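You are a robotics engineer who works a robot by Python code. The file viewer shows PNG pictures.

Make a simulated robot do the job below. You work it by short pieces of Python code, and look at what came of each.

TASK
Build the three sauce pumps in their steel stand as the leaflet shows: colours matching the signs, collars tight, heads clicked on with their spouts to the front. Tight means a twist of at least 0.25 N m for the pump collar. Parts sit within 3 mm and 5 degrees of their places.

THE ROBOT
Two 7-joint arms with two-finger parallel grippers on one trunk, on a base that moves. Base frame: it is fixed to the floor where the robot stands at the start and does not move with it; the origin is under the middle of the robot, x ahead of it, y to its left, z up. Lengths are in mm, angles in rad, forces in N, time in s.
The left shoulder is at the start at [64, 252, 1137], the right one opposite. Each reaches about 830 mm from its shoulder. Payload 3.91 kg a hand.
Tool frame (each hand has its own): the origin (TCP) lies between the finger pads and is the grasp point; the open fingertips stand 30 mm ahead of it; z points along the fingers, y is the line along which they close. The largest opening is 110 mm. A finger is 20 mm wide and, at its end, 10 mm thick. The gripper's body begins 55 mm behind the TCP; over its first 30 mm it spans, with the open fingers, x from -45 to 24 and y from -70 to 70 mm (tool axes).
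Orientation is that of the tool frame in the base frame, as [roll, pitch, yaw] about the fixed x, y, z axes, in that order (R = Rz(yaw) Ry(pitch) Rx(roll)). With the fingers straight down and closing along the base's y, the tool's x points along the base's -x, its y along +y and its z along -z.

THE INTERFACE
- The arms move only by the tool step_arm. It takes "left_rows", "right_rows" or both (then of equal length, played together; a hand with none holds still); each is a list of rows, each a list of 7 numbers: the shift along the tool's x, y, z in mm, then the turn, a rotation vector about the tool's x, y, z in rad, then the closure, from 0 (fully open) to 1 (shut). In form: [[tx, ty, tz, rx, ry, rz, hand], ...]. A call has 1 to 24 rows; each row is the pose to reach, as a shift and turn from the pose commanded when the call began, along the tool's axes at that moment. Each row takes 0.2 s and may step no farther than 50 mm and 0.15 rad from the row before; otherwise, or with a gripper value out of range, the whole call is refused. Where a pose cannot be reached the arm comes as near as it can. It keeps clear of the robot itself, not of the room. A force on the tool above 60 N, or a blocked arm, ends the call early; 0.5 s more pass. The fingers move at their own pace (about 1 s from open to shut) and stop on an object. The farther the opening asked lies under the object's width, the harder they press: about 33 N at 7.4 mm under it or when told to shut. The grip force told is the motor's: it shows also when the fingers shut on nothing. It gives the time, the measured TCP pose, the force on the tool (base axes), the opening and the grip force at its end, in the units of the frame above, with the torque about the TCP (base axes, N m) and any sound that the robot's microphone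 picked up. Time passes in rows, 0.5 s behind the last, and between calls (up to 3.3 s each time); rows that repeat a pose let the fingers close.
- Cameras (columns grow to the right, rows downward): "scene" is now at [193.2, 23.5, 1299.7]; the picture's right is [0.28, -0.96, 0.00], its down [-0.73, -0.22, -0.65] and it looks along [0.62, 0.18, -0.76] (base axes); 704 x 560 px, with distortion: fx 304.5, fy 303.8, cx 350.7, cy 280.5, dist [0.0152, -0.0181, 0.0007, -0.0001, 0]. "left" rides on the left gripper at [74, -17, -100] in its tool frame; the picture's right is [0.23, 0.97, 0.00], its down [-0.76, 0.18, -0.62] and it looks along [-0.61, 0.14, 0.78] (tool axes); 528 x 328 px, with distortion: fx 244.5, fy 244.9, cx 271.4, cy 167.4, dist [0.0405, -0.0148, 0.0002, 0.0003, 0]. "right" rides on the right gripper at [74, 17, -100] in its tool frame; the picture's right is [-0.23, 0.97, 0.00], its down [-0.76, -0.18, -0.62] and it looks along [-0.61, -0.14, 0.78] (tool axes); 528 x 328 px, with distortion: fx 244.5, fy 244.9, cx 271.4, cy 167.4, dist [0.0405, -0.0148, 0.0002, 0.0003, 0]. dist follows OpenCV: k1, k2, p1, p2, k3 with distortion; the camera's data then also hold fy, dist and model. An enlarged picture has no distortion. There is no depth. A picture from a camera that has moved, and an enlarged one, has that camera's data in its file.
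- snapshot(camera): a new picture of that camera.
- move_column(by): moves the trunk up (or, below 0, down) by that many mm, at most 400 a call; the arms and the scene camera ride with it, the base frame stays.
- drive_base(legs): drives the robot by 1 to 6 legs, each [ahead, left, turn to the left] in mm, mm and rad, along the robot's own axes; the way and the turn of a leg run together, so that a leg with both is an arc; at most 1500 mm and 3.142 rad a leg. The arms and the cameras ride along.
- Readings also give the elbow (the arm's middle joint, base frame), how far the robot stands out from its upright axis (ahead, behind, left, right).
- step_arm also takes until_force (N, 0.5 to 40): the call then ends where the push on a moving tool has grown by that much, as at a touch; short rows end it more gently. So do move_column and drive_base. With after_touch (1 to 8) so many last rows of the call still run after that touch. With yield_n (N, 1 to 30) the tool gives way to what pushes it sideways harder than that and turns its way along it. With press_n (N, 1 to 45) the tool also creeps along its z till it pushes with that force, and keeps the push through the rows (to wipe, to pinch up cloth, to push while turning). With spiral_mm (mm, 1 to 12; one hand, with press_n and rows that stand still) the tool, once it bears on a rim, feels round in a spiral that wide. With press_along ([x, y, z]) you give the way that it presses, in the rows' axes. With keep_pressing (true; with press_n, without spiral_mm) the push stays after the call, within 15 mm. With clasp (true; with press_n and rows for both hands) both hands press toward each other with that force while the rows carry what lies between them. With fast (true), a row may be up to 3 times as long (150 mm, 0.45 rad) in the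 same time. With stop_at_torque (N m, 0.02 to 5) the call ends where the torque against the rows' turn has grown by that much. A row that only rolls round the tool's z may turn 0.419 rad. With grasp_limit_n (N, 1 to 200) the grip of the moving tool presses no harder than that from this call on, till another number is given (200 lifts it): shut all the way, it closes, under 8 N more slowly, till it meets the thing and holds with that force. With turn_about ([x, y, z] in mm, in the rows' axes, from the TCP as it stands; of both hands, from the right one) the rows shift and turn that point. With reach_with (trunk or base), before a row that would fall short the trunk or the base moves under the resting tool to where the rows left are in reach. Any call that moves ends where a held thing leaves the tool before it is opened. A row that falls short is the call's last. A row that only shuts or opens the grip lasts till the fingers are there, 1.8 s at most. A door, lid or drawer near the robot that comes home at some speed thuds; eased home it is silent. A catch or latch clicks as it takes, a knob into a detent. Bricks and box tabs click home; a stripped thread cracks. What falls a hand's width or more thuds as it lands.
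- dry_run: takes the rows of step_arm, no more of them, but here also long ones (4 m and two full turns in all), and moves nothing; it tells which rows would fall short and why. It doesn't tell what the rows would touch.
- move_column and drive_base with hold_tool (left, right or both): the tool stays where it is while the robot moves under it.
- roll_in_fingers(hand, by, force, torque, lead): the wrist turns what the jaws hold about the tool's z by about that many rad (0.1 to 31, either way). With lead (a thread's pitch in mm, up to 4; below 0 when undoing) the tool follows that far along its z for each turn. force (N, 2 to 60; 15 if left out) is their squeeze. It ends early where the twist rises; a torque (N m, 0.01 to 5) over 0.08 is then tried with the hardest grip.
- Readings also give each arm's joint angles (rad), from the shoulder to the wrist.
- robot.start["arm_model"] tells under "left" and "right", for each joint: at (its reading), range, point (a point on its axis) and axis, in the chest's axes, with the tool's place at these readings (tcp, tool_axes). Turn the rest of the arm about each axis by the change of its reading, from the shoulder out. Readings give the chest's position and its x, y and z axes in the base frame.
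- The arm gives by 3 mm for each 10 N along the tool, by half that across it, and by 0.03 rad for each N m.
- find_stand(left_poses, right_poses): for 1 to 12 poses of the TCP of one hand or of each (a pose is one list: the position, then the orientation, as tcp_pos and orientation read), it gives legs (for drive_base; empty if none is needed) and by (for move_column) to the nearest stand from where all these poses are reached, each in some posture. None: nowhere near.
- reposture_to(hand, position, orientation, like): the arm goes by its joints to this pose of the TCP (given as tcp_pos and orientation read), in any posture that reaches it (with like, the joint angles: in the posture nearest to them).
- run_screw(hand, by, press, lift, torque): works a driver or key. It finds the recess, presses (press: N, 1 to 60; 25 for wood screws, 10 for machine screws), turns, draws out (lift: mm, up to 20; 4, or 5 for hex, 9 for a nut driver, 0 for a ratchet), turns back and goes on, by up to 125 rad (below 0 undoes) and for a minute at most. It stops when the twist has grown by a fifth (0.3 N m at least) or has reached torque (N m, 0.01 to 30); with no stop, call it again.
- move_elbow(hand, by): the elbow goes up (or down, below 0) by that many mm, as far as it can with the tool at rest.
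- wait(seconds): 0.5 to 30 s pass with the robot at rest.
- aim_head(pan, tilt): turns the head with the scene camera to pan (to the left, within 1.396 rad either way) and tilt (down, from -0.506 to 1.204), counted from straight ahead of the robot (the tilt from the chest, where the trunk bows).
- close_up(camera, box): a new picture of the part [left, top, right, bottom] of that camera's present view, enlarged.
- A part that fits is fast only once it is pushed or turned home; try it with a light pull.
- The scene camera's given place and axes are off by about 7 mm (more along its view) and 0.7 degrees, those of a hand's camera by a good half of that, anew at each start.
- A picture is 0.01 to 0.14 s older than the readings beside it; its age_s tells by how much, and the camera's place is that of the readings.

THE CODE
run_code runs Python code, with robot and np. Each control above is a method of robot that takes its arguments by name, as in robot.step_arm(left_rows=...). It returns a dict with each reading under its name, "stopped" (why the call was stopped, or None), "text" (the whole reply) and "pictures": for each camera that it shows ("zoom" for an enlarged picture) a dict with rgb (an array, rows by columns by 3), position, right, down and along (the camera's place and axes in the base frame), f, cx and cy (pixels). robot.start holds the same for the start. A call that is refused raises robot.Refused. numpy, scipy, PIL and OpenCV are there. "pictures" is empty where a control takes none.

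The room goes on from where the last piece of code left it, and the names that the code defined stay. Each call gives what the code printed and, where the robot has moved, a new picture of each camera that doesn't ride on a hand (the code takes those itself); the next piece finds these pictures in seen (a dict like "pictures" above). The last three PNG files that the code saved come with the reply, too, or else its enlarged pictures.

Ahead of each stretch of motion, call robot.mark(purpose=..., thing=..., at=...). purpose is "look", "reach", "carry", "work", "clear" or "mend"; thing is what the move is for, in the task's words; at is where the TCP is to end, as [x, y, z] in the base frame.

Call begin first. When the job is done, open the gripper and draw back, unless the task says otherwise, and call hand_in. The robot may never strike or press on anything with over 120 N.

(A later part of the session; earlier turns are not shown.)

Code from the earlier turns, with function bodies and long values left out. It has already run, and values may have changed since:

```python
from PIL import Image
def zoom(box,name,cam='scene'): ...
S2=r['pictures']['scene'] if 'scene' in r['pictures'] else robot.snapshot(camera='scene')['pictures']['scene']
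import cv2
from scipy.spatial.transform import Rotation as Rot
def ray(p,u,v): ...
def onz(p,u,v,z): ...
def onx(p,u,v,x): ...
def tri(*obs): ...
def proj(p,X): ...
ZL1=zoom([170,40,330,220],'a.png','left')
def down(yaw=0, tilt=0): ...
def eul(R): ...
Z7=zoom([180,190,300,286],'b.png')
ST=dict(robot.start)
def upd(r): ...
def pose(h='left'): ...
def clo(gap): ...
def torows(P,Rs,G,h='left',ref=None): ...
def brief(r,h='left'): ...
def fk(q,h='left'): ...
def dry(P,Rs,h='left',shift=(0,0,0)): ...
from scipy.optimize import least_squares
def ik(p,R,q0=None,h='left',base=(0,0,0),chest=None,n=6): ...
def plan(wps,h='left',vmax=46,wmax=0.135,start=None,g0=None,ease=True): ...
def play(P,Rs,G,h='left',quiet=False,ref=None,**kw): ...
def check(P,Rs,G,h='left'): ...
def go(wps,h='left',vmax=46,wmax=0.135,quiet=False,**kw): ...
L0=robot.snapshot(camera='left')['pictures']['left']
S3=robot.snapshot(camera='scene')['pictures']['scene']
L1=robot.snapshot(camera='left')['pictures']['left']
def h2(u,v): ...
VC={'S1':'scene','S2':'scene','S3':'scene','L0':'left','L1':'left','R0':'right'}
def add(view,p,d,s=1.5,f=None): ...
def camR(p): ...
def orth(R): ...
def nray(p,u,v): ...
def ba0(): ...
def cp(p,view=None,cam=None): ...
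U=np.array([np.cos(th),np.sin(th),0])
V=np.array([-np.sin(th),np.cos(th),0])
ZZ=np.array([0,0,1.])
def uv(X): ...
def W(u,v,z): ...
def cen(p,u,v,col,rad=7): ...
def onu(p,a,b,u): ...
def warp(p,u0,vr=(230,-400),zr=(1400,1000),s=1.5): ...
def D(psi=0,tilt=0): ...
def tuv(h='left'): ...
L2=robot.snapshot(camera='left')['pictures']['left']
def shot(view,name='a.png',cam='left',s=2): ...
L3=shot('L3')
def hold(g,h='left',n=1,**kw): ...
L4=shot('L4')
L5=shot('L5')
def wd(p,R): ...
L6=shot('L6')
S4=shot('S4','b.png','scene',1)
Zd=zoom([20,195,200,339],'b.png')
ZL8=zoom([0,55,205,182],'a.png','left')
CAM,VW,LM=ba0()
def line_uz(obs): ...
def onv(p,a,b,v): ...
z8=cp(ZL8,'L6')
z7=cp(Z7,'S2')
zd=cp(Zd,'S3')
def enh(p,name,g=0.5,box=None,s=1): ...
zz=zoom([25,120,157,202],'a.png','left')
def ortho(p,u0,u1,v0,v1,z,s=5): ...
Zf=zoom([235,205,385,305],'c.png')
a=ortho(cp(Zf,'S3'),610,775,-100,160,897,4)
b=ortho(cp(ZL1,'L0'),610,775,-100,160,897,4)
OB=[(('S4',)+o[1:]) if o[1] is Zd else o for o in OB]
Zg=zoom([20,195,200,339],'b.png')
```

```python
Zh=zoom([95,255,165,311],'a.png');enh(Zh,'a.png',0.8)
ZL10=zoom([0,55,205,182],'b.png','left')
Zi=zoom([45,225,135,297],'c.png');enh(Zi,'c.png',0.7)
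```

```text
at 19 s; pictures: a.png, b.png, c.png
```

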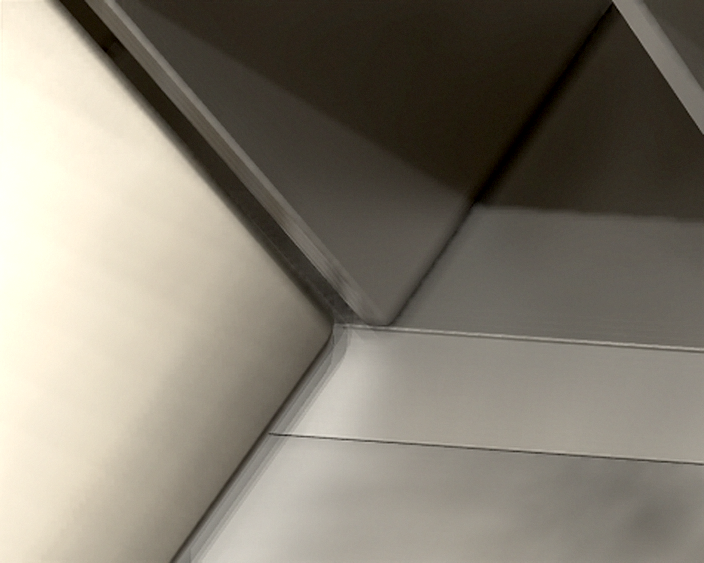

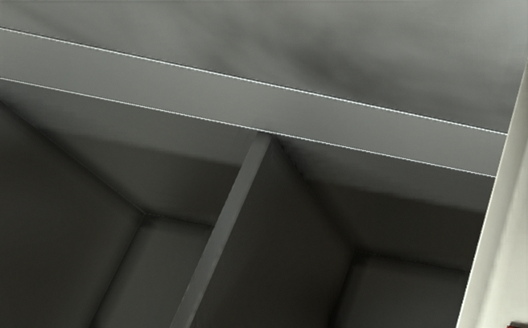

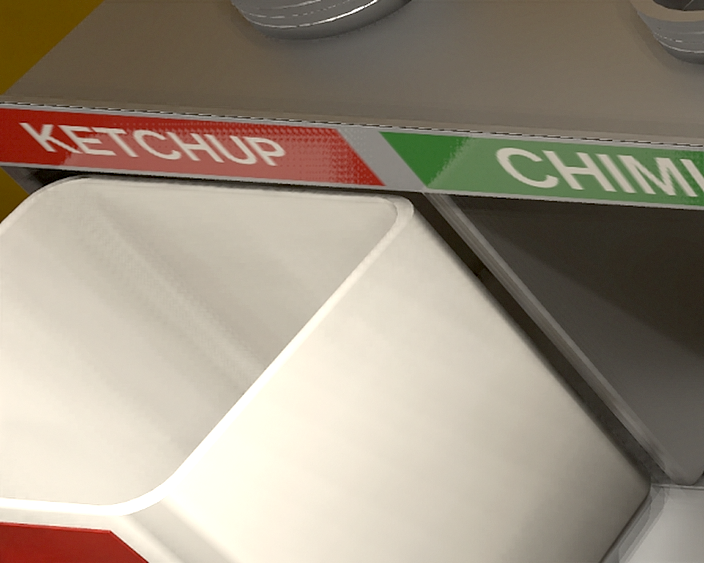

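```python
VC['S5']='scene'
z8=cp(ZL8,'L6');Xs=[onz(z8,294,132,788),onv(z8,172,213,204),onv(z8,378,248,312.3),onz(z8,250,76,781)]
px=[(266,132),(146,213),(358,252)]
q=dict(ZL10);R8=camR(z8)
def f(t):
    q['position']=z8['position']+t[0]*U+t[1]*V+t[2]*ZZ;R=R8@Rot.from_rotvec(t[3:]).as_matrix();q['right'],q['down'],q['along']=R.T
    return np.r_[(proj(q,Xs[:3])-px).ravel(),t[3:]/0.002,(t[:3]-[10,6,-8])/2]
o=least_squares(f,np.zeros(6));print(o.x.round(3),o.fun.round(1))
print('view corr L6',VW['L6'].round(3))
zg=cp(Zg,'S4')
for v in (419,421,423,425): print(v,'rim',uv(onv(zg,190,363,v)),uv(onv(zg,308,227,v)),'bottom',uv(onv(zg,345,490,v)),uv(onv(zg,426,378,v)))
print('handle',[uv(onv(zg,a,b,463)) for a,b in [(124,408),(208,472),(174,516)]])
print('sign L/R',uv(onu(zg,60,165,635)),uv(onu(zg,88,199,635)),'divider top',uv(onu(zg,316,216,638)),uv(onu(zg,329,217,638)))
r=upd(robot.wait(seconds=1.0));brief(r);print(tuv())
```

```text
[ 7.989e+00  5.481e+00 -7.110e+00  0.000e+00  1.000e-03 -2.000e-03] [-1.3 -0.5  0.   1.7  1.8 -1.   0.   0.7 -1.  -1.  -0.3  0.4]
view corr L6 [-0.048 -0.073 -0.034  0.    -0.     0.   ]
419 rim [546.4 419.  901.5] [631.  419.  901.1] bottom [550.2 419.  793.3] [624.3 419.  791.1]
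421 rim [547.5 421.  899.9] [632.5 421.  899.5] bottom [551.4 421.  791.2] [625.8 421.  789. ]
423 rim [548.7 423.  898.3] [634.  423.  897.9] bottom [552.5 423.  789.1] [627.3 423.  786.9]
425 rim [549.9 425.  896.6] [635.5 425.  896.2] bottom [553.7 425.  787. ] [628.7 425.  784.8]
handle [array([537.9, 463. , 875.4]), array([538.8, 463. , 821.9]), array([514.3, 463. , 821.6])]
sign L/R [635.  523.5 929.5] [635.  527.6 907.4] divider top [638.  419.  901.7] [638.  412.6 901.5]
t 20.5 stop None pos [418.8, 551.1, 875.5] ori [-3.14, 0.534, -2.97] F [-2.4, -0.3, -1.6] T [-0.07, 0.32, -0.11] gap 13.8 gf 33.5
   q [2.478, 2.115, -2.122, 2.047, 1.194, -1.005, 0.202] elbow [17.5, 507.5, 1061.3]
[507.7 470.4 875.5]
at 20 s; pictures: scene
```

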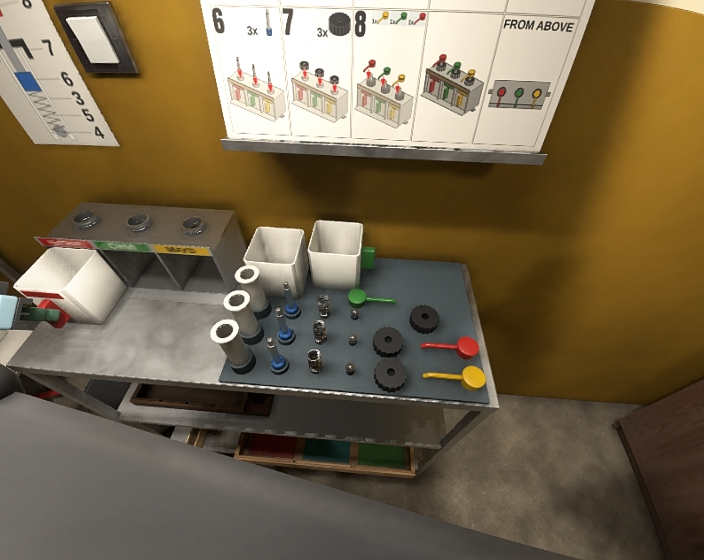

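```python
robot.mark(purpose='carry',thing='ketchup jar',at=W(623,469.4,879).round().tolist())
r=go([(W(506.5,469.4,879),D(0,30.6)),(W(514,469.4,879),),(W(560,469.4,879),),(W(629,469.4,879),)],vmax=12,until_force=6)
print(tuv());L7=shot('L7');Zg=zoom([20,195,200,339],'b.png')
```

```text
t 21.6 stop stopped in row 2 (left hand): the force on the tool changed by as much as was asked; the commanded pose now lies on the row's line, as far along as the tool got pos [419.0, 550.6, 878.7] ori [3.14, 0.529, -2.972] F [-2.5, -0.4, -1.2] T [-0.04, 0.21, -0.14] gap 13.8 gf 33.4
   q [2.468, 2.108, -2.107, 2.049, 1.201, -1.014, 0.206] elbow [18.8, 506.6, 1061.5]
   >> left joints allow a turn about the tool's z of: [3.316, -2.967] | stopped in row 2 (left hand): the force on the tool changed by as much as was asked; the commanded pose now lies on the row's line, as far along as the tool got
[507.8 469.9 878.7]
at 22 s; pictures: scene, a.png, b.png
```

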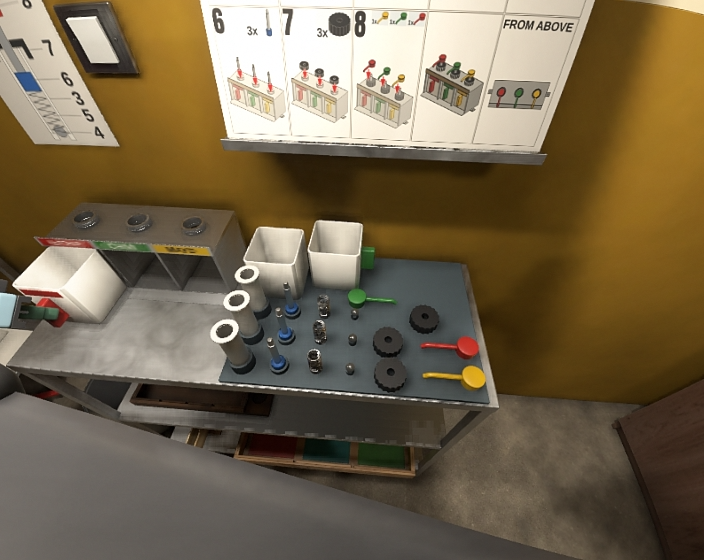

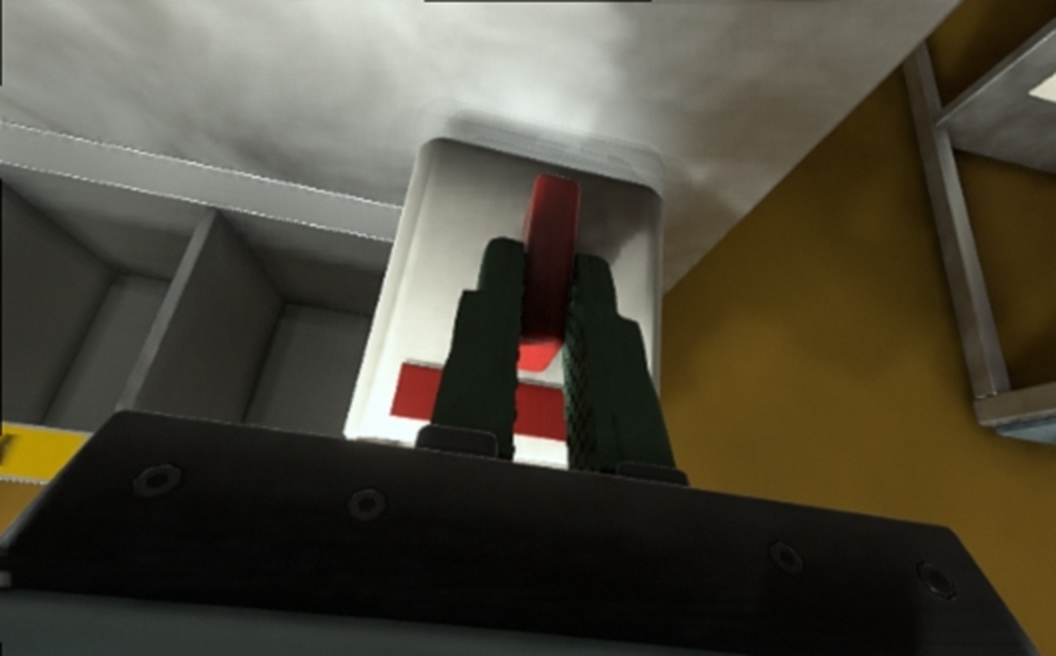

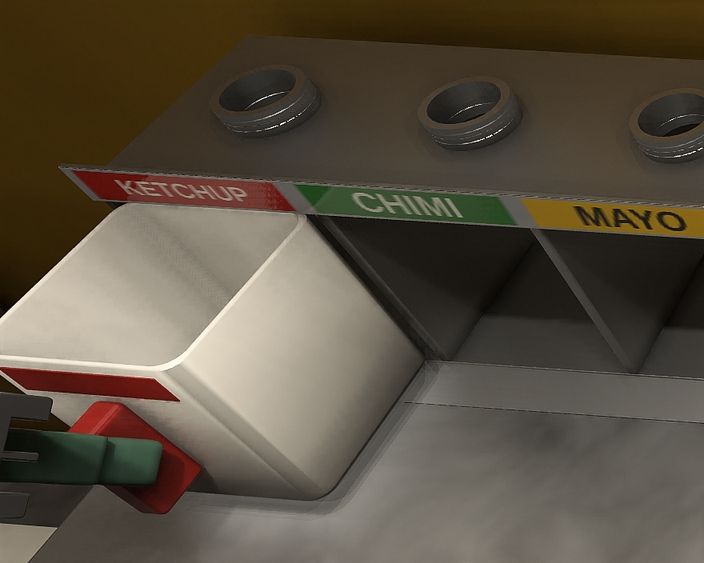

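```python
Zi=zoom([10,220,130,316],'c.png');zi=cp(Zi,'S4')
a=ortho(zi,525,655,400,540,903,6);Image.fromarray(a).save('a.png')
Zh=zoom([60,232,110,272],'b.png');enh(Zh,'b.png',0.6)
```

```text
at 22 s; pictures: c.png, a.png, b.png
```

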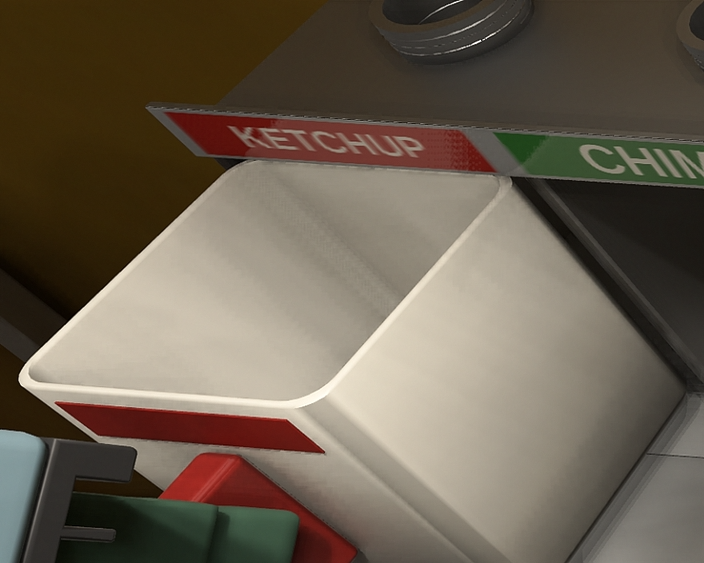

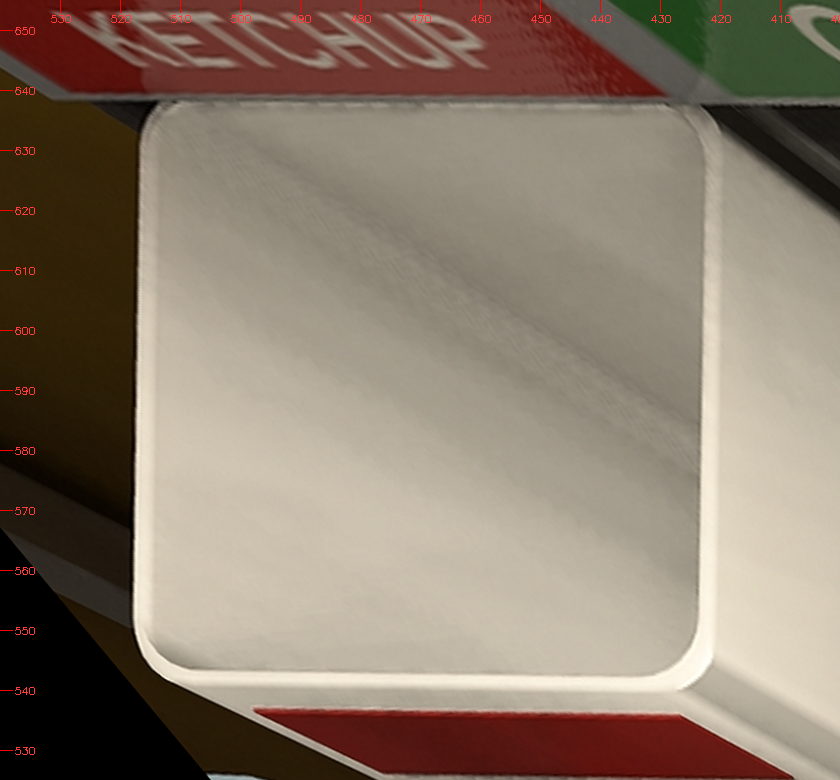

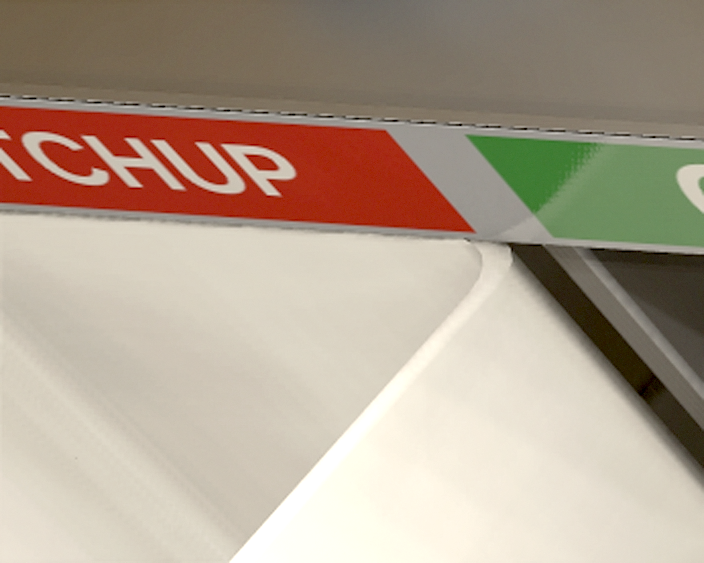

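```python
NOM={'left':(np.array([74,-17,-100.]),None)}
p0,R0=pose()
Lc=robot.snapshot(camera='left')['pictures']['left']
camT=R0.T@(np.array(Lc['position'])-p0);camRT=R0.T@camR(Lc);print(camT,camRT.round(4))
def toolcam(p,c=None):
    c=CAM['left'] if c is None else c
    q=dict(p);R=orth(camRT);q['position']=camT+R@c[:3];R=R@Rot.from_rotvec(c[3:]).as_matrix();q['right'],q['down'],q['along']=R.T;return q
tc=toolcam(Lc)
for gap,a,b in [(109.8,(347,207),(735,286)),(45.3,(467,232),(630,265))]:
    print(gap,onz(tc,*h2(*a),30).round(1),onz(tc,*h2(*b),30).round(1),onx(tc,*h2(*a),10).round(1),onx(tc,*h2(*b),10).round(1))
ZF=zoom([230,75,330,137],'a.png','left');t=toolcam(ZF)
im=ZF['rgb'].copy()
for y in (-6.9,6.9):
    q=proj(t,[[10,y,z] for z in np.linspace(-10,30,20)]);
    for a,b in q: cv2.circle(im,(int(round(a)),int(round(b))),1,(255,255,0),-1)
Image.fromarray(im).resize((1056,656)).save('a.png')
```

```text
[ 72.53548091 -16.37371819 -99.07091077] [[ 2.262e-01 -7.621e-01 -6.066e-01]
 [ 9.741e-01  1.771e-01  1.409e-01]
 [ 1.000e-04 -6.228e-01  7.824e-01]]
109.8 [  7.6 -56.3  30. ] [ 8.2 57.5 30. ] [ 10.  -54.9  25.5] [10.  55.4 26.5]
45.3 [  7.7 -23.9  30. ] [ 8.  24.2 30. ] [ 10.  -23.6  25.7] [10.  23.  26.2]
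at 22 s; pictures: a.png
```

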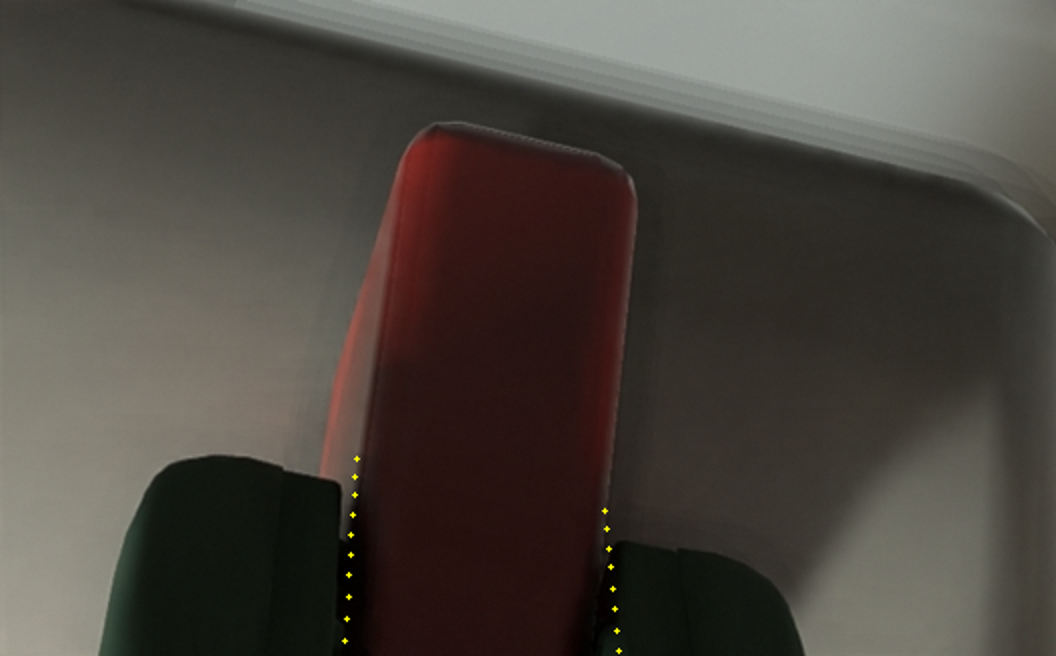

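```python
ez=np.array([-0.6066,0.1409,0.7824]);ez=-np.array([74,-17,-100.])*[1,1,0];print(ez/np.linalg.norm(ez))
CR=np.array([[0.2262,-0.7621,-0.6066],[0.9741,0.1771,0.1409],[0,-0.6228,0.7824]]);CR=orth(CR);CT=np.array([74,-17,-100.])
def ptool(p):
    R=orth(camR(p))@CR.T;return np.array(p['position'])-R@CT,R
for n,p,rd in [('L0',L0,None),('L1',L1,[481.3,126.6,1157.3]),('L2',L2,[507.5,17.6,1106.5]),('L3',L3,[630.4,-94.6,921.0]),('L4',L4,[655.6,-87.5,872.2]),('L5',L5,[558.7,-24.3,1016.9]),('L6',L6,[410.9,542.8,883.3]),('ZL10',ZL10,[419.4,552.3,874.8]),('L7',L7,[419.0,550.6,878.7]),('Lc',Lc,[419.0,550.6,878.7])]:
    a,R=ptool(p);print(n,uv(a),None if rd is None else uv(rd),Rot.from_matrix(R).as_euler('xyz').round(4))
print('L0 raw',ptool(L0)[0], ptool(ZL1)[0], ptool(L1)[0])
for s in (S2,S3,S4,Zd,Zg,Zi,Zf): print(s['position'],s['along'])
```

```text
[-0.97461269  0.22389751  0.        ]
L0 [ 421.5   98.7 1157.6] None [-3.1392e+00  1.3000e-03 -3.1399e+00]
L1 [ 498.    41.9 1157.7] [ 495.9   41.5 1157.3] [-3.1411e+00 -1.0000e-03 -3.1402e+00]
L2 [ 504.5  -70.3 1107.8] [ 502.9  -70.4 1106.5] [-3.1384  0.6134 -2.966 ]
L3 [ 605.1 -200.9  921.2] [ 604.6 -202.1  921. ] [-3.141  0.523 -2.967]
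L4 [ 631.  -200.   872.1] [ 630.6 -199.5  872.2] [-3.1392  0.5238 -2.966 ]
L5 [ 546.  -120.2 1016.5] [ 546.1 -120.5 1016.9] [ 3.1411  0.5188 -2.9664]
L6 [499.3 463.7 882.3] [498.5 463.6 883.3] [-3.1389  0.5301 -2.97  ]
ZL10 [510.  469.9 875.7] [508.5 471.5 874.8] [-3.139   0.525  -2.9717]
L7 [509.6 470.5 878.6] [507.8 469.9 878.7] [ 3.14   0.529 -2.972]
Lc [509.6 470.5 878.6] [507.8 469.9 878.7] [ 3.14   0.529 -2.972]
L0 raw [ 398.10065321  170.08659696 1157.55533513] [ 398.00199944  169.90071969 1157.55872048] [ 483.27915921  127.35004993 1157.71920448]
[ 194.    20.3 1299.6] [ 0.6244  0.1588 -0.7648]
[ 278.2  -24.4 1299.8] [ 0.6236  0.1589 -0.7654]
[ 276.9  -24.  1301.9] [ 0.6242  0.1587 -0.765 ]
[ 276.9  -24.  1301.9] [ 0.6242  0.1587 -0.765 ]
[ 276.4  -24.  1302. ] [ 0.6246  0.1586 -0.7647]
[ 276.4  -24.  1302. ] [ 0.6246  0.1586 -0.7647]
[ 276.9  -24.  1301.9] [ 0.6242  0.1587 -0.765 ]
at 22 s; pictures: none, as the robot has not moved
```

```python
camT=CT.copy();camRT=CR.copy()
PP={}
def refresh(h='left'):
    p=robot.snapshot(camera='left')['pictures']['left'];PP['left']=ptool(p);PP['pic']=p;return p
def pose(h='left'):
    if h=='left': return PP['left']
    return np.array(ST[h+'_tcp_pos'],float),Rot.from_euler('xyz',ST[h+'_orientation']).as_matrix()
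DIFF=[]
def upd(r):
    for k,v in r.items():
        if k!='pictures': ST[k]=v
    refresh();a,R=PP['left'];DIFF.append(R.T@(np.array(ST['left_tcp_pos'])-a));return r
refresh()
tc=toolcam(Lc)
for gap,a,b in [(109.8,(347,207),(735,286)),(45.3,(467,232),(630,265))]:
    print(gap,onx(tc,*h2(*a),10).round(1),onx(tc,*h2(*b),10).round(1))
t=toolcam(ZF);print(onx(t,*h2(341,482),10).round(1),onx(t,*h2(616,541),10).round(1))
print('handle edges',onx(t,*h2(362,480),15).round(1),onx(t,*h2(604,530),15).round(1))
# jar's lower front corners in the tool frame -> world
l7=cp(L7,cam='left');print('jar front bottom',uv(onu(l7,*h2(418,152),538)),uv(onu(l7,*h2(663,205),538)),'band L',uv(onu(l7,*h2(402,363),538)),uv(onu(l7,*h2(391,414),538)),tuv())
```

```text
109.8 [ 10.  -56.4  27.4] [10.  56.4 28.4]
45.3 [ 10.  -24.4  27.6] [10.  23.3 28.1]
[10.  -8.  28.8] [10.   7.3 28.6]
handle edges [15.  -7.7 19.9] [15.   4.8 19.9]
jar front bottom [538.  423.2 807.9] [538.  512.9 807. ] band L [538.  433.9 883.2] [538.  434.2 898.3] [509.6 470.5 878.6]
at 22 s; pictures: none, as the robot has not moved
```

```python
robot.mark(purpose='carry',thing='ketchup jar',at=W(623,473,877).round().tolist())
r=go([(W(507.5,473,876.8),D(0.3,30.4)),(W(515,473,876.8),),(W(560,473,876.8),),(W(630,473,876.8),)],vmax=12,until_force=6)
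print(tuv());L7=shot('L7');Zg=zoom([20,195,200,339],'b.png')
```

```text
t 22.6 stop stopped in row 2 (left hand): the force on the tool changed by as much as was asked; the commanded pose now lies on the row's line, as far along as the tool got pos [419.1, 553.5, 877.1] ori [3.139, 0.529, -2.965] F [-2.8, 0.3, -1.0] T [-0.03, 0.3, -0.14] gap 13.8 gf 33.1
   q [2.459, 2.107, -2.107, 2.044, 1.197, -1.004, 0.215] elbow [18.5, 506.6, 1064.3]
   >> left joints allow a turn about the tool's z of: [3.316, -2.967] | stopped in row 2 (left hand): the force on the tool changed by as much as was asked; the commanded pose now lies on the row's line, as far along as the tool got
[508.  473.1 878. ]
at 23 s; pictures: scene, a.png, b.png
```

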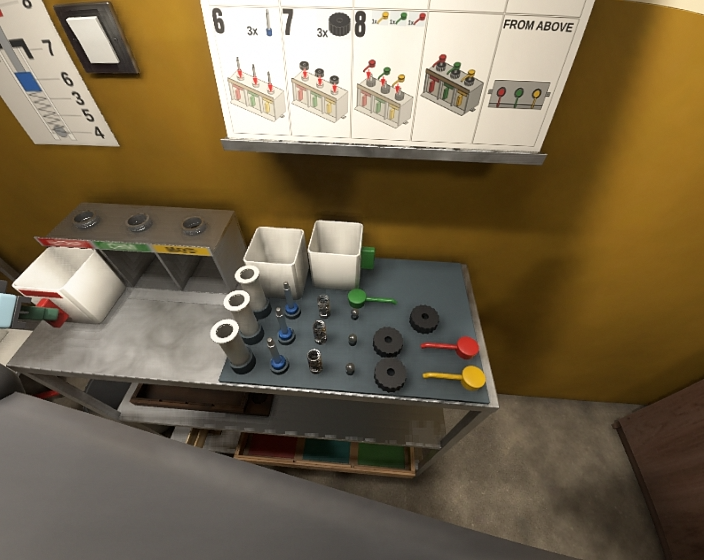

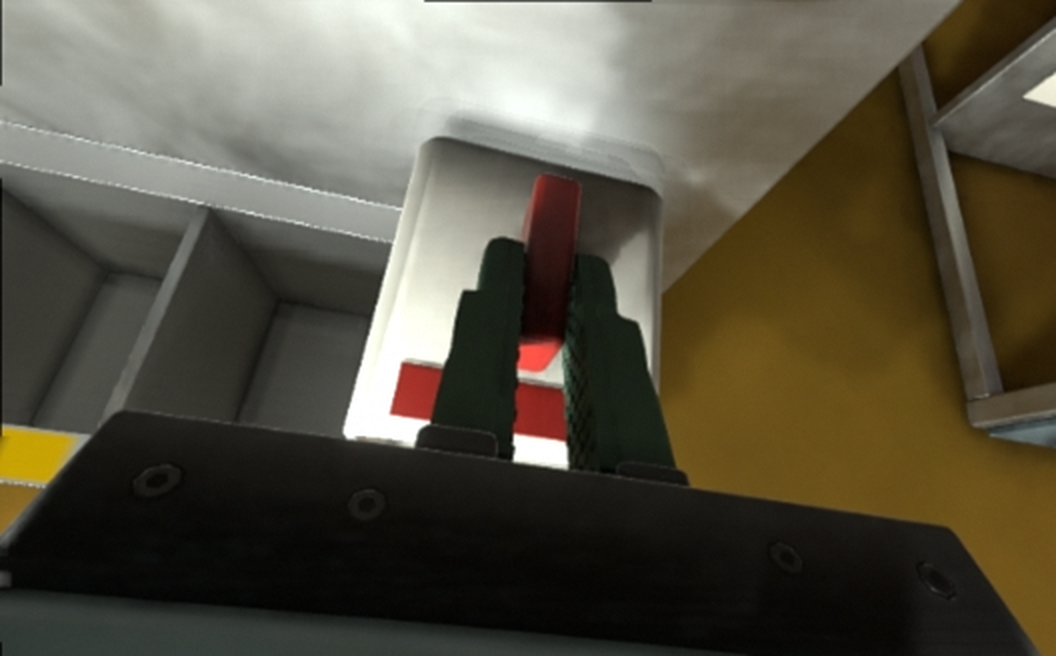

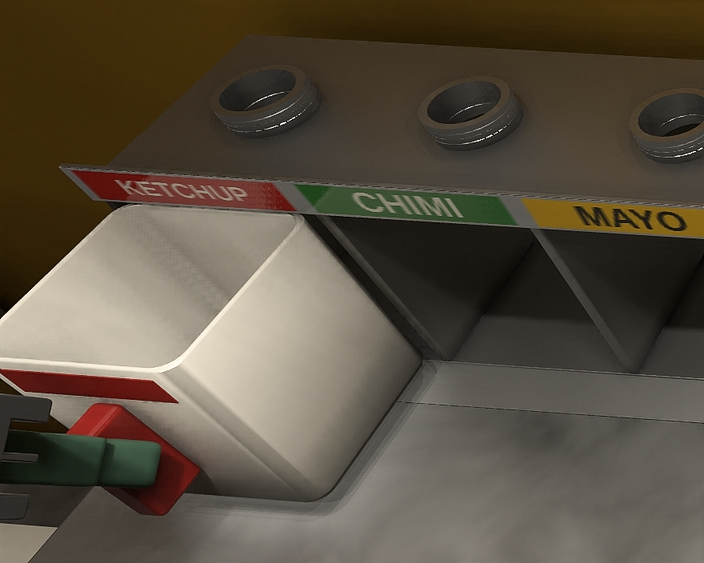

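```python
Zh=zoom([100,268,150,308],'a.png');enh(Zh,'a.png',0.7)
Zj=zoom([145,255,215,311],'b.png');enh(Zj,'b.png',0.7)
ZL11=zoom([60,90,148,145],'c.png','left');enh(ZL11,'c.png',0.8,s=2)
```

```text
at 23 s; pictures: a.png, b.png, c.png
```

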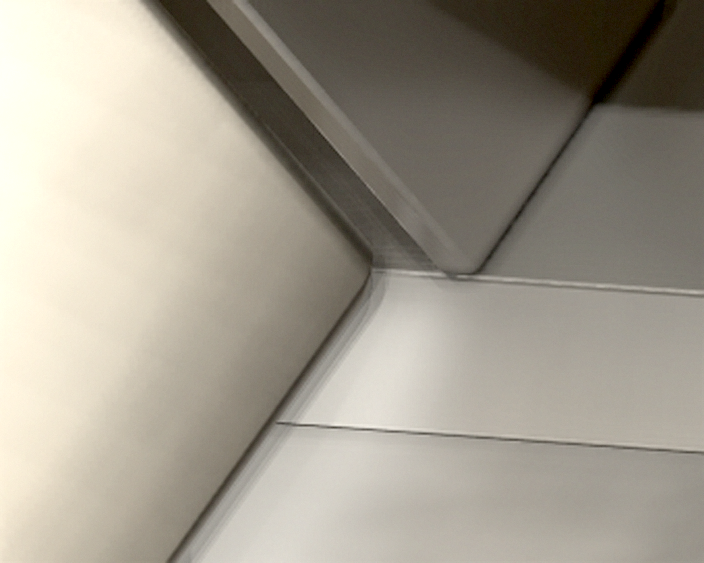

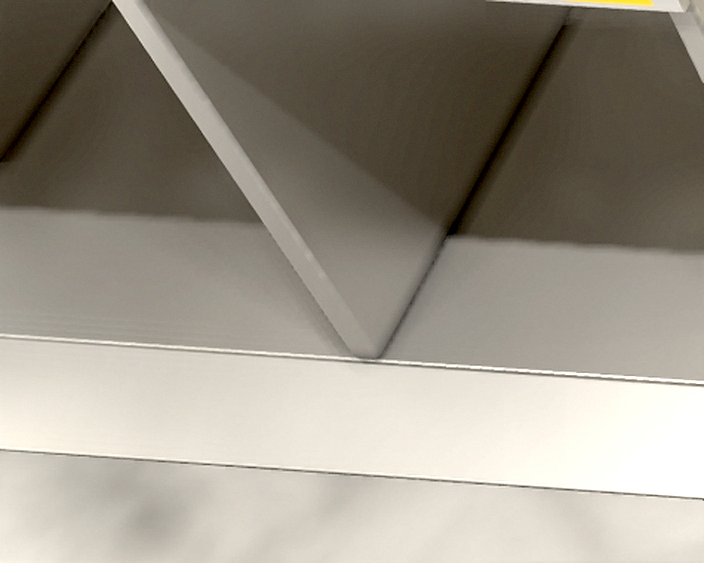

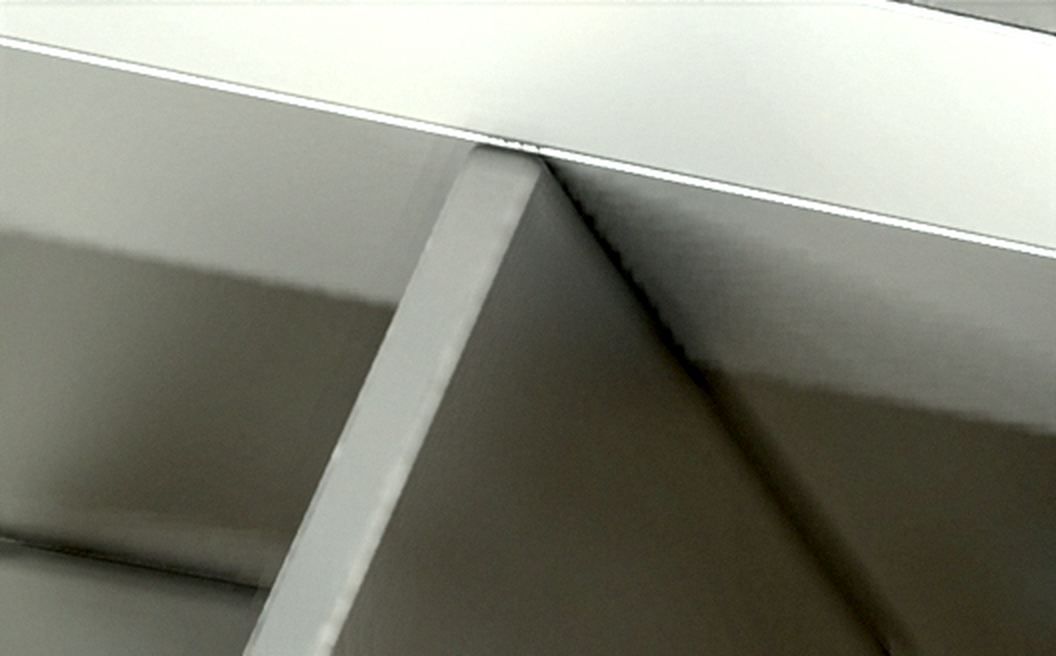

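```python
VC['S6']='scene'
Zk=zoom([10,225,140,329],'a.png');Zl=zoom([295,212,380,296],'b.png')
ZL12=zoom([150,50,360,230],'c.png','left');Image.fromarray(ZL12['rgb']).resize((1056,656),Image.LANCZOS).save('c.png')
```

```text
at 23 s; pictures: a.png, b.png, c.png
```

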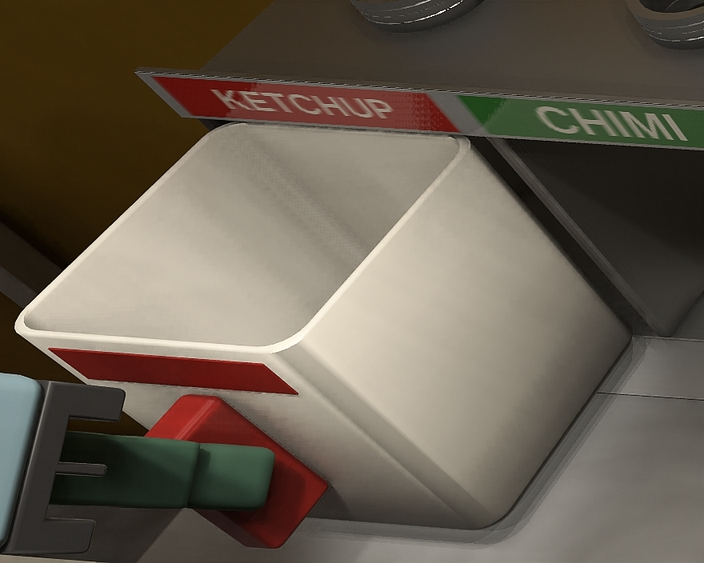

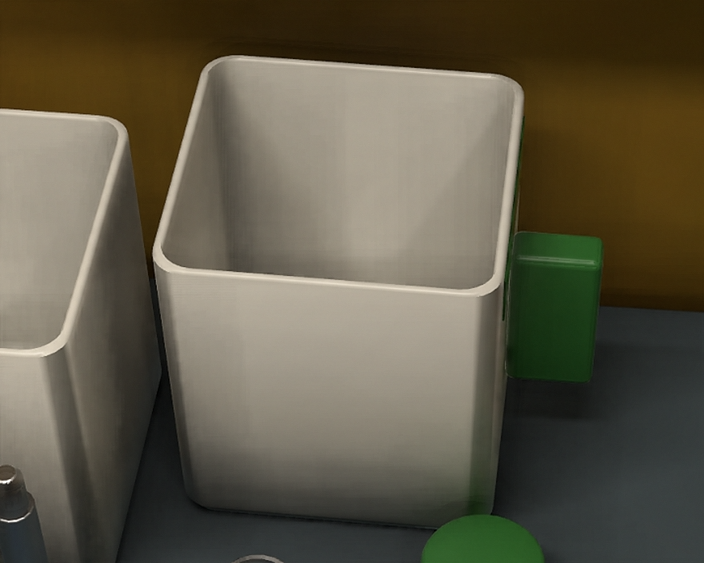

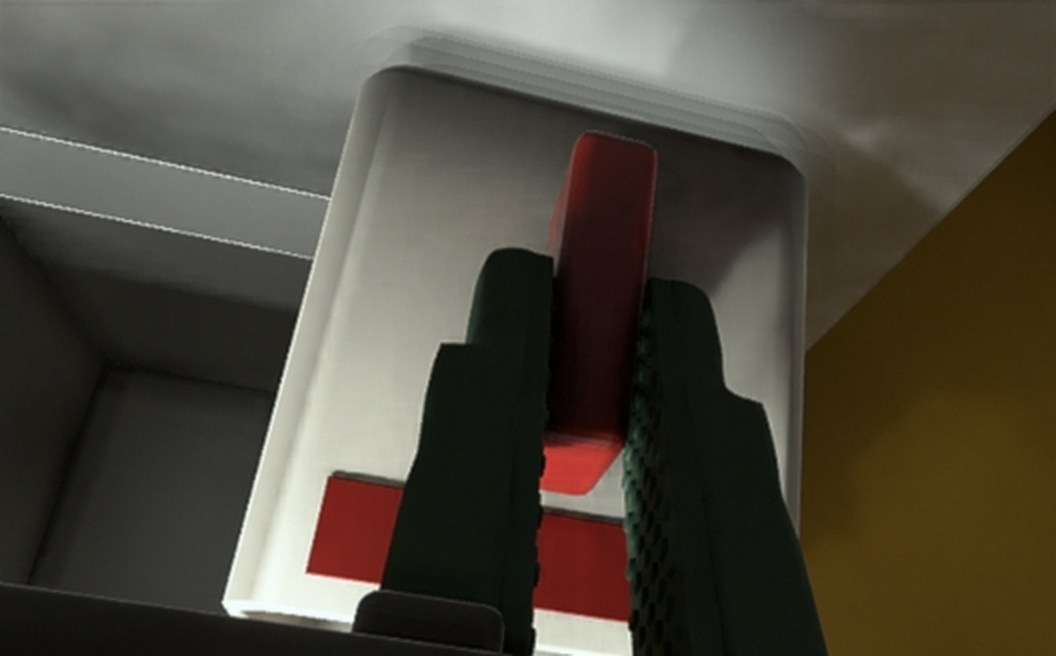

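```python
zl=cp(Zl,cam='scene');zk=cp(Zk,cam='scene');z12=cp(ZL12,cam='left')
print('green rim',uv(onz(zl,330,285,897)),uv(onz(zl,154,250,897)),uv(onz(zl,504,278,897)))
for z in (782,785,788,791): print(z,'bottom front',uv(onz(zl,330,521,z)),'L',uv(onz(zl,184,495,z)),'R',uv(onz(zl,495,505,z)))
l3=cp(L3,'L3');l5=cp(L5,cam='left');l2=cp(L2,'L2')
print('green front rim',line_uz([(zl,330,285),(l3,*h2(930,410)),(l5,*h2(720,259)),(l2,*h2(620,124))]))
print('green front bottom',line_uz([(zl,330,521),(l3,*h2(950,217)),(l5,*h2(720,125)),(cp(L1,'L1'),*h2(490,244))]))
print('held: bottom front edge',line_uz([(zk,400,524),(z12,*h2(500,91))]))
print('held: rim front edge',line_uz([(zk,150,344),(z12,*h2(300,620))]))
print('held band',tri((zk,262,365),(z12,*h2(306,572))),uv(tri((zk,262,365),(z12,*h2(306,572)))[0]),uv(tri((zk,299,394),(z12,*h2(328,478)))[0]))
print('handle bottom front',uv(tri((zk,272,545),(z12,*h2(582,135)))[0]))
print(tuv())
```

```text
green rim [664.5 -17.2 897. ] [674.3  34.1 897. ] [671.2 -65.7 897. ]
782 bottom front [670.6 -13.  782. ] L [677.6  36.  782. ] R [681.5 -66.2 782. ]
785 bottom front [668.2 -13.3 785. ] L [675.2  35.4 785. ] R [679.1 -66.2 785. ]
788 bottom front [665.9 -13.7 788. ] L [672.9  34.7 788. ] R [676.7 -66.3 788. ]
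791 bottom front [663.5 -14.  791. ] L [670.5  34.1 791. ] R [674.3 -66.3 791. ]
green front rim (array([660. , 900.3]), array([-0.9, -0. , -0.4,  1.3]))
green front bottom (array([669.4, 785.8]), array([ 1.4, -0.7, -0.2, -0.5]))
held: bottom front edge (array([540.8, 795.7]), array([-0., -0.]))
held: rim front edge (array([538.4, 904.8]), array([0., 0.]))
held band (array([455.9, 522.5, 896.6]), [0.8, 0.8]) [539.3 435.9 896.6] [539.9 435.7 880.7]
handle bottom front [513.1 466.7 825.1]
[508.  473.1 878. ]
at 23 s; pictures: none, as the robot has not moved
```

```python
r=upd(robot.wait(seconds=1.5));print(r['text'])
Zh=zoom([30,232,80,272],'a.png');enh(Zh,'a.png',0.5)
```

```text
time_s: 24.1
left_tcp_pos: [419.3, 553.6, 877.4]
left_orientation: [3.14, 0.536, -2.955]
left_force: [0.5, 0.1, -1.2]
left_mean force: [-0.63, -0.14, -1.59]
left_ft_torque: [-0.04, 0.11, 0.03]
left_finger_gap: 13.8
left_grasp_force: 32.9
left_joint angles: [2.461, 2.11, -2.108, 2.049, 1.189, -1.0, 0.227]
left_elbow: [17.0, 508.6, 1065.1]
right_tcp_pos: [373.5, -475.1, 989.3]
right_orientation: [3.138, -0.216, 2.848]
right_force: [0.3, -0.3, -0.3]
right_mean force: [0.12, 0.49, 0.06]
right_ft_torque: [0.02, 0.02, -0.01]
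right_finger_gap: 110.2
right_grasp_force: 0.1
right_joint angles: [2.143, 1.677, -1.545, 2.257, -1.321, 1.815, -2.236]
right_elbow: [141.9, -629.5, 1139.7]
trunk travel left (down, up): [-402.0, 112.0]
robot x, y, heading: [83.4, -44.3, -0.001]
stands out: [387.0, 290.0, 651.0, 653.0]
chest position: [129.5, -43.4, 1147.4]
chest axes: [[0.8941, 0.0, -0.4478], [0.0, 1.0, -0.0001], [0.4478, 0.0001, 0.8941]]
head pan, tilt: [0.25, 0.871]
at 24 s; pictures: scene, a.png
```

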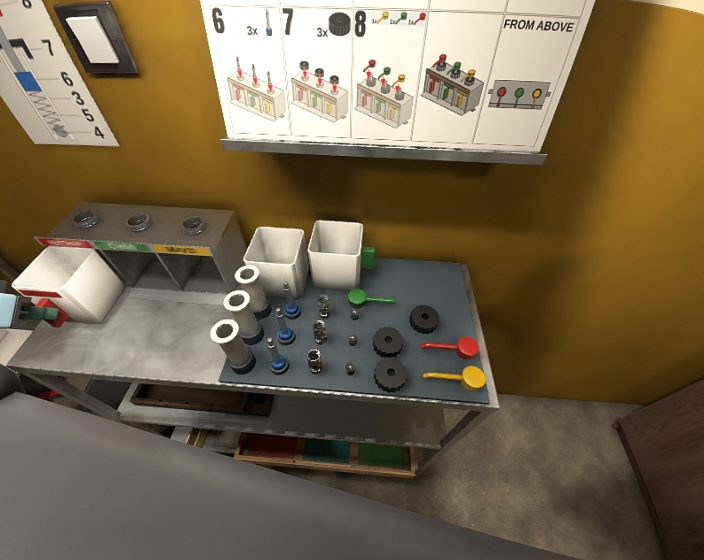

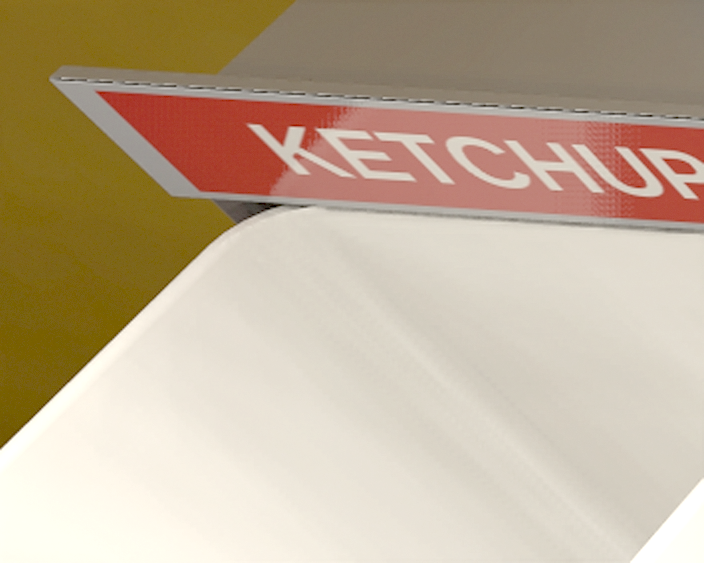

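```python
p0,R0=pose();print(tuv())
r=go([(p0+122*U,)],vmax=12,until_force=6)
print(tuv());L7=shot('L7');Zg=zoom([20,195,200,339],'b.png')
```

```text
[509.3 471.2 877.9]
t 29.7 stop stopped in row 12 (left hand): the force on the tool changed by as much as was asked; the commanded pose now lies on the row's line, as far along as the tool got pos [533.6, 573.3, 876.4] ori [3.141, 0.53, -2.958] F [-2.8, 0.1, -1.4] T [0.0, 0.16, -0.07] gap 13.8 gf 33.5
   q [2.407, 1.682, -2.204, 1.716, 1.321, -0.808, 0.325] elbow [138.7, 541.7, 1119.3]
   >> left joints allow a turn about the tool's z of: [3.316, -2.618] | stopped in row 12 (left hand): the force on the tool changed by as much as was asked; the commanded pose now lies on the row's line, as far along as the tool got
[624.7 471.6 878.5]
at 30 s; pictures: scene, a.png, b.png
```

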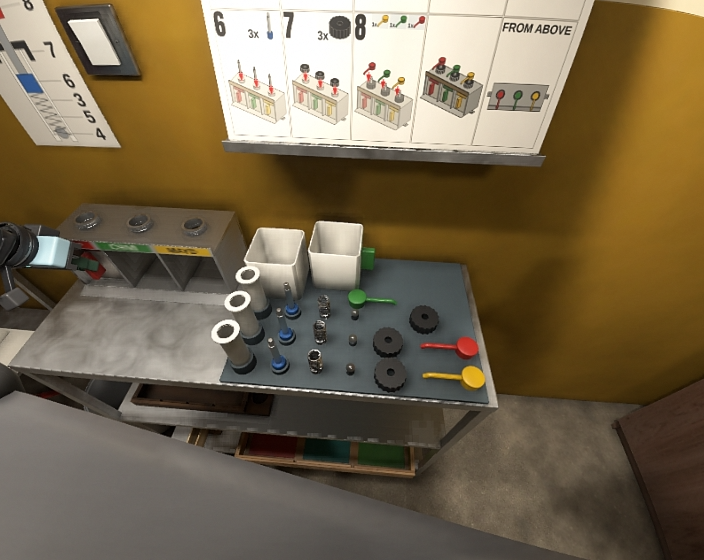

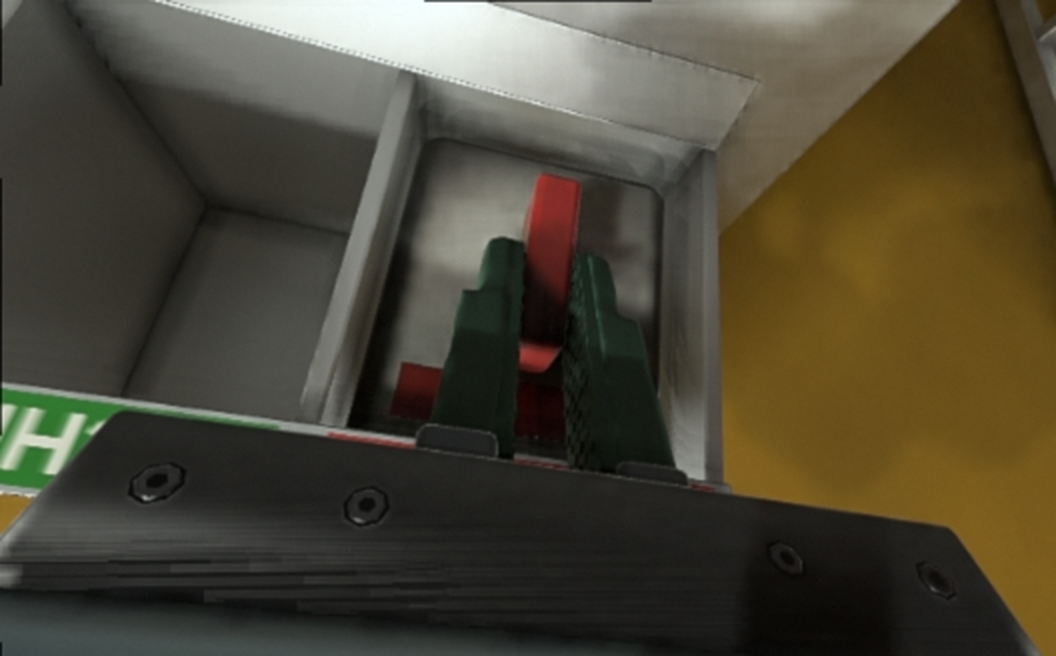

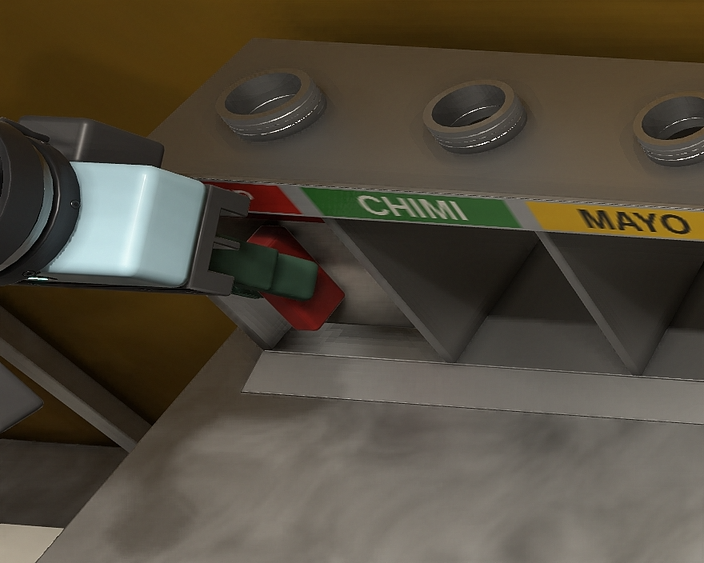

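```python
ZL13=zoom([180,20,390,150],'b.png','left');z=cp(ZL13,cam='left');Image.fromarray(ZL13['rgb']).resize((1056,656),Image.LANCZOS).save('b.png')
p0,R0=pose()
r=go([(p0-8*ZZ,)],vmax=3,until_force=3)
print(tuv())
```

```text
t 31.4 stop stopped in row 4 (left hand): the force on the tool changed by as much as was asked; the commanded pose now lies on the row's line, as far along as the tool got pos [532.8, 572.4, 871.4] ori [-3.14, 0.536, -2.954] F [-0.3, 0.0, -0.4] T [-0.07, 0.09, 0.01] gap 13.8 gf 33.2
   q [2.393, 1.679, -2.215, 1.712, 1.314, -0.78, 0.335] elbow [138.7, 541.7, 1119.3]
   >> left joints allow a turn about the tool's z of: [3.316, -2.618] | stopped in row 4 (left hand): the force on the tool changed by as much as was asked; the commanded pose now lies on the row's line, as far along as the tool got
[624.8 472.4 871.2]
at 31 s; pictures: scene, b.png
```

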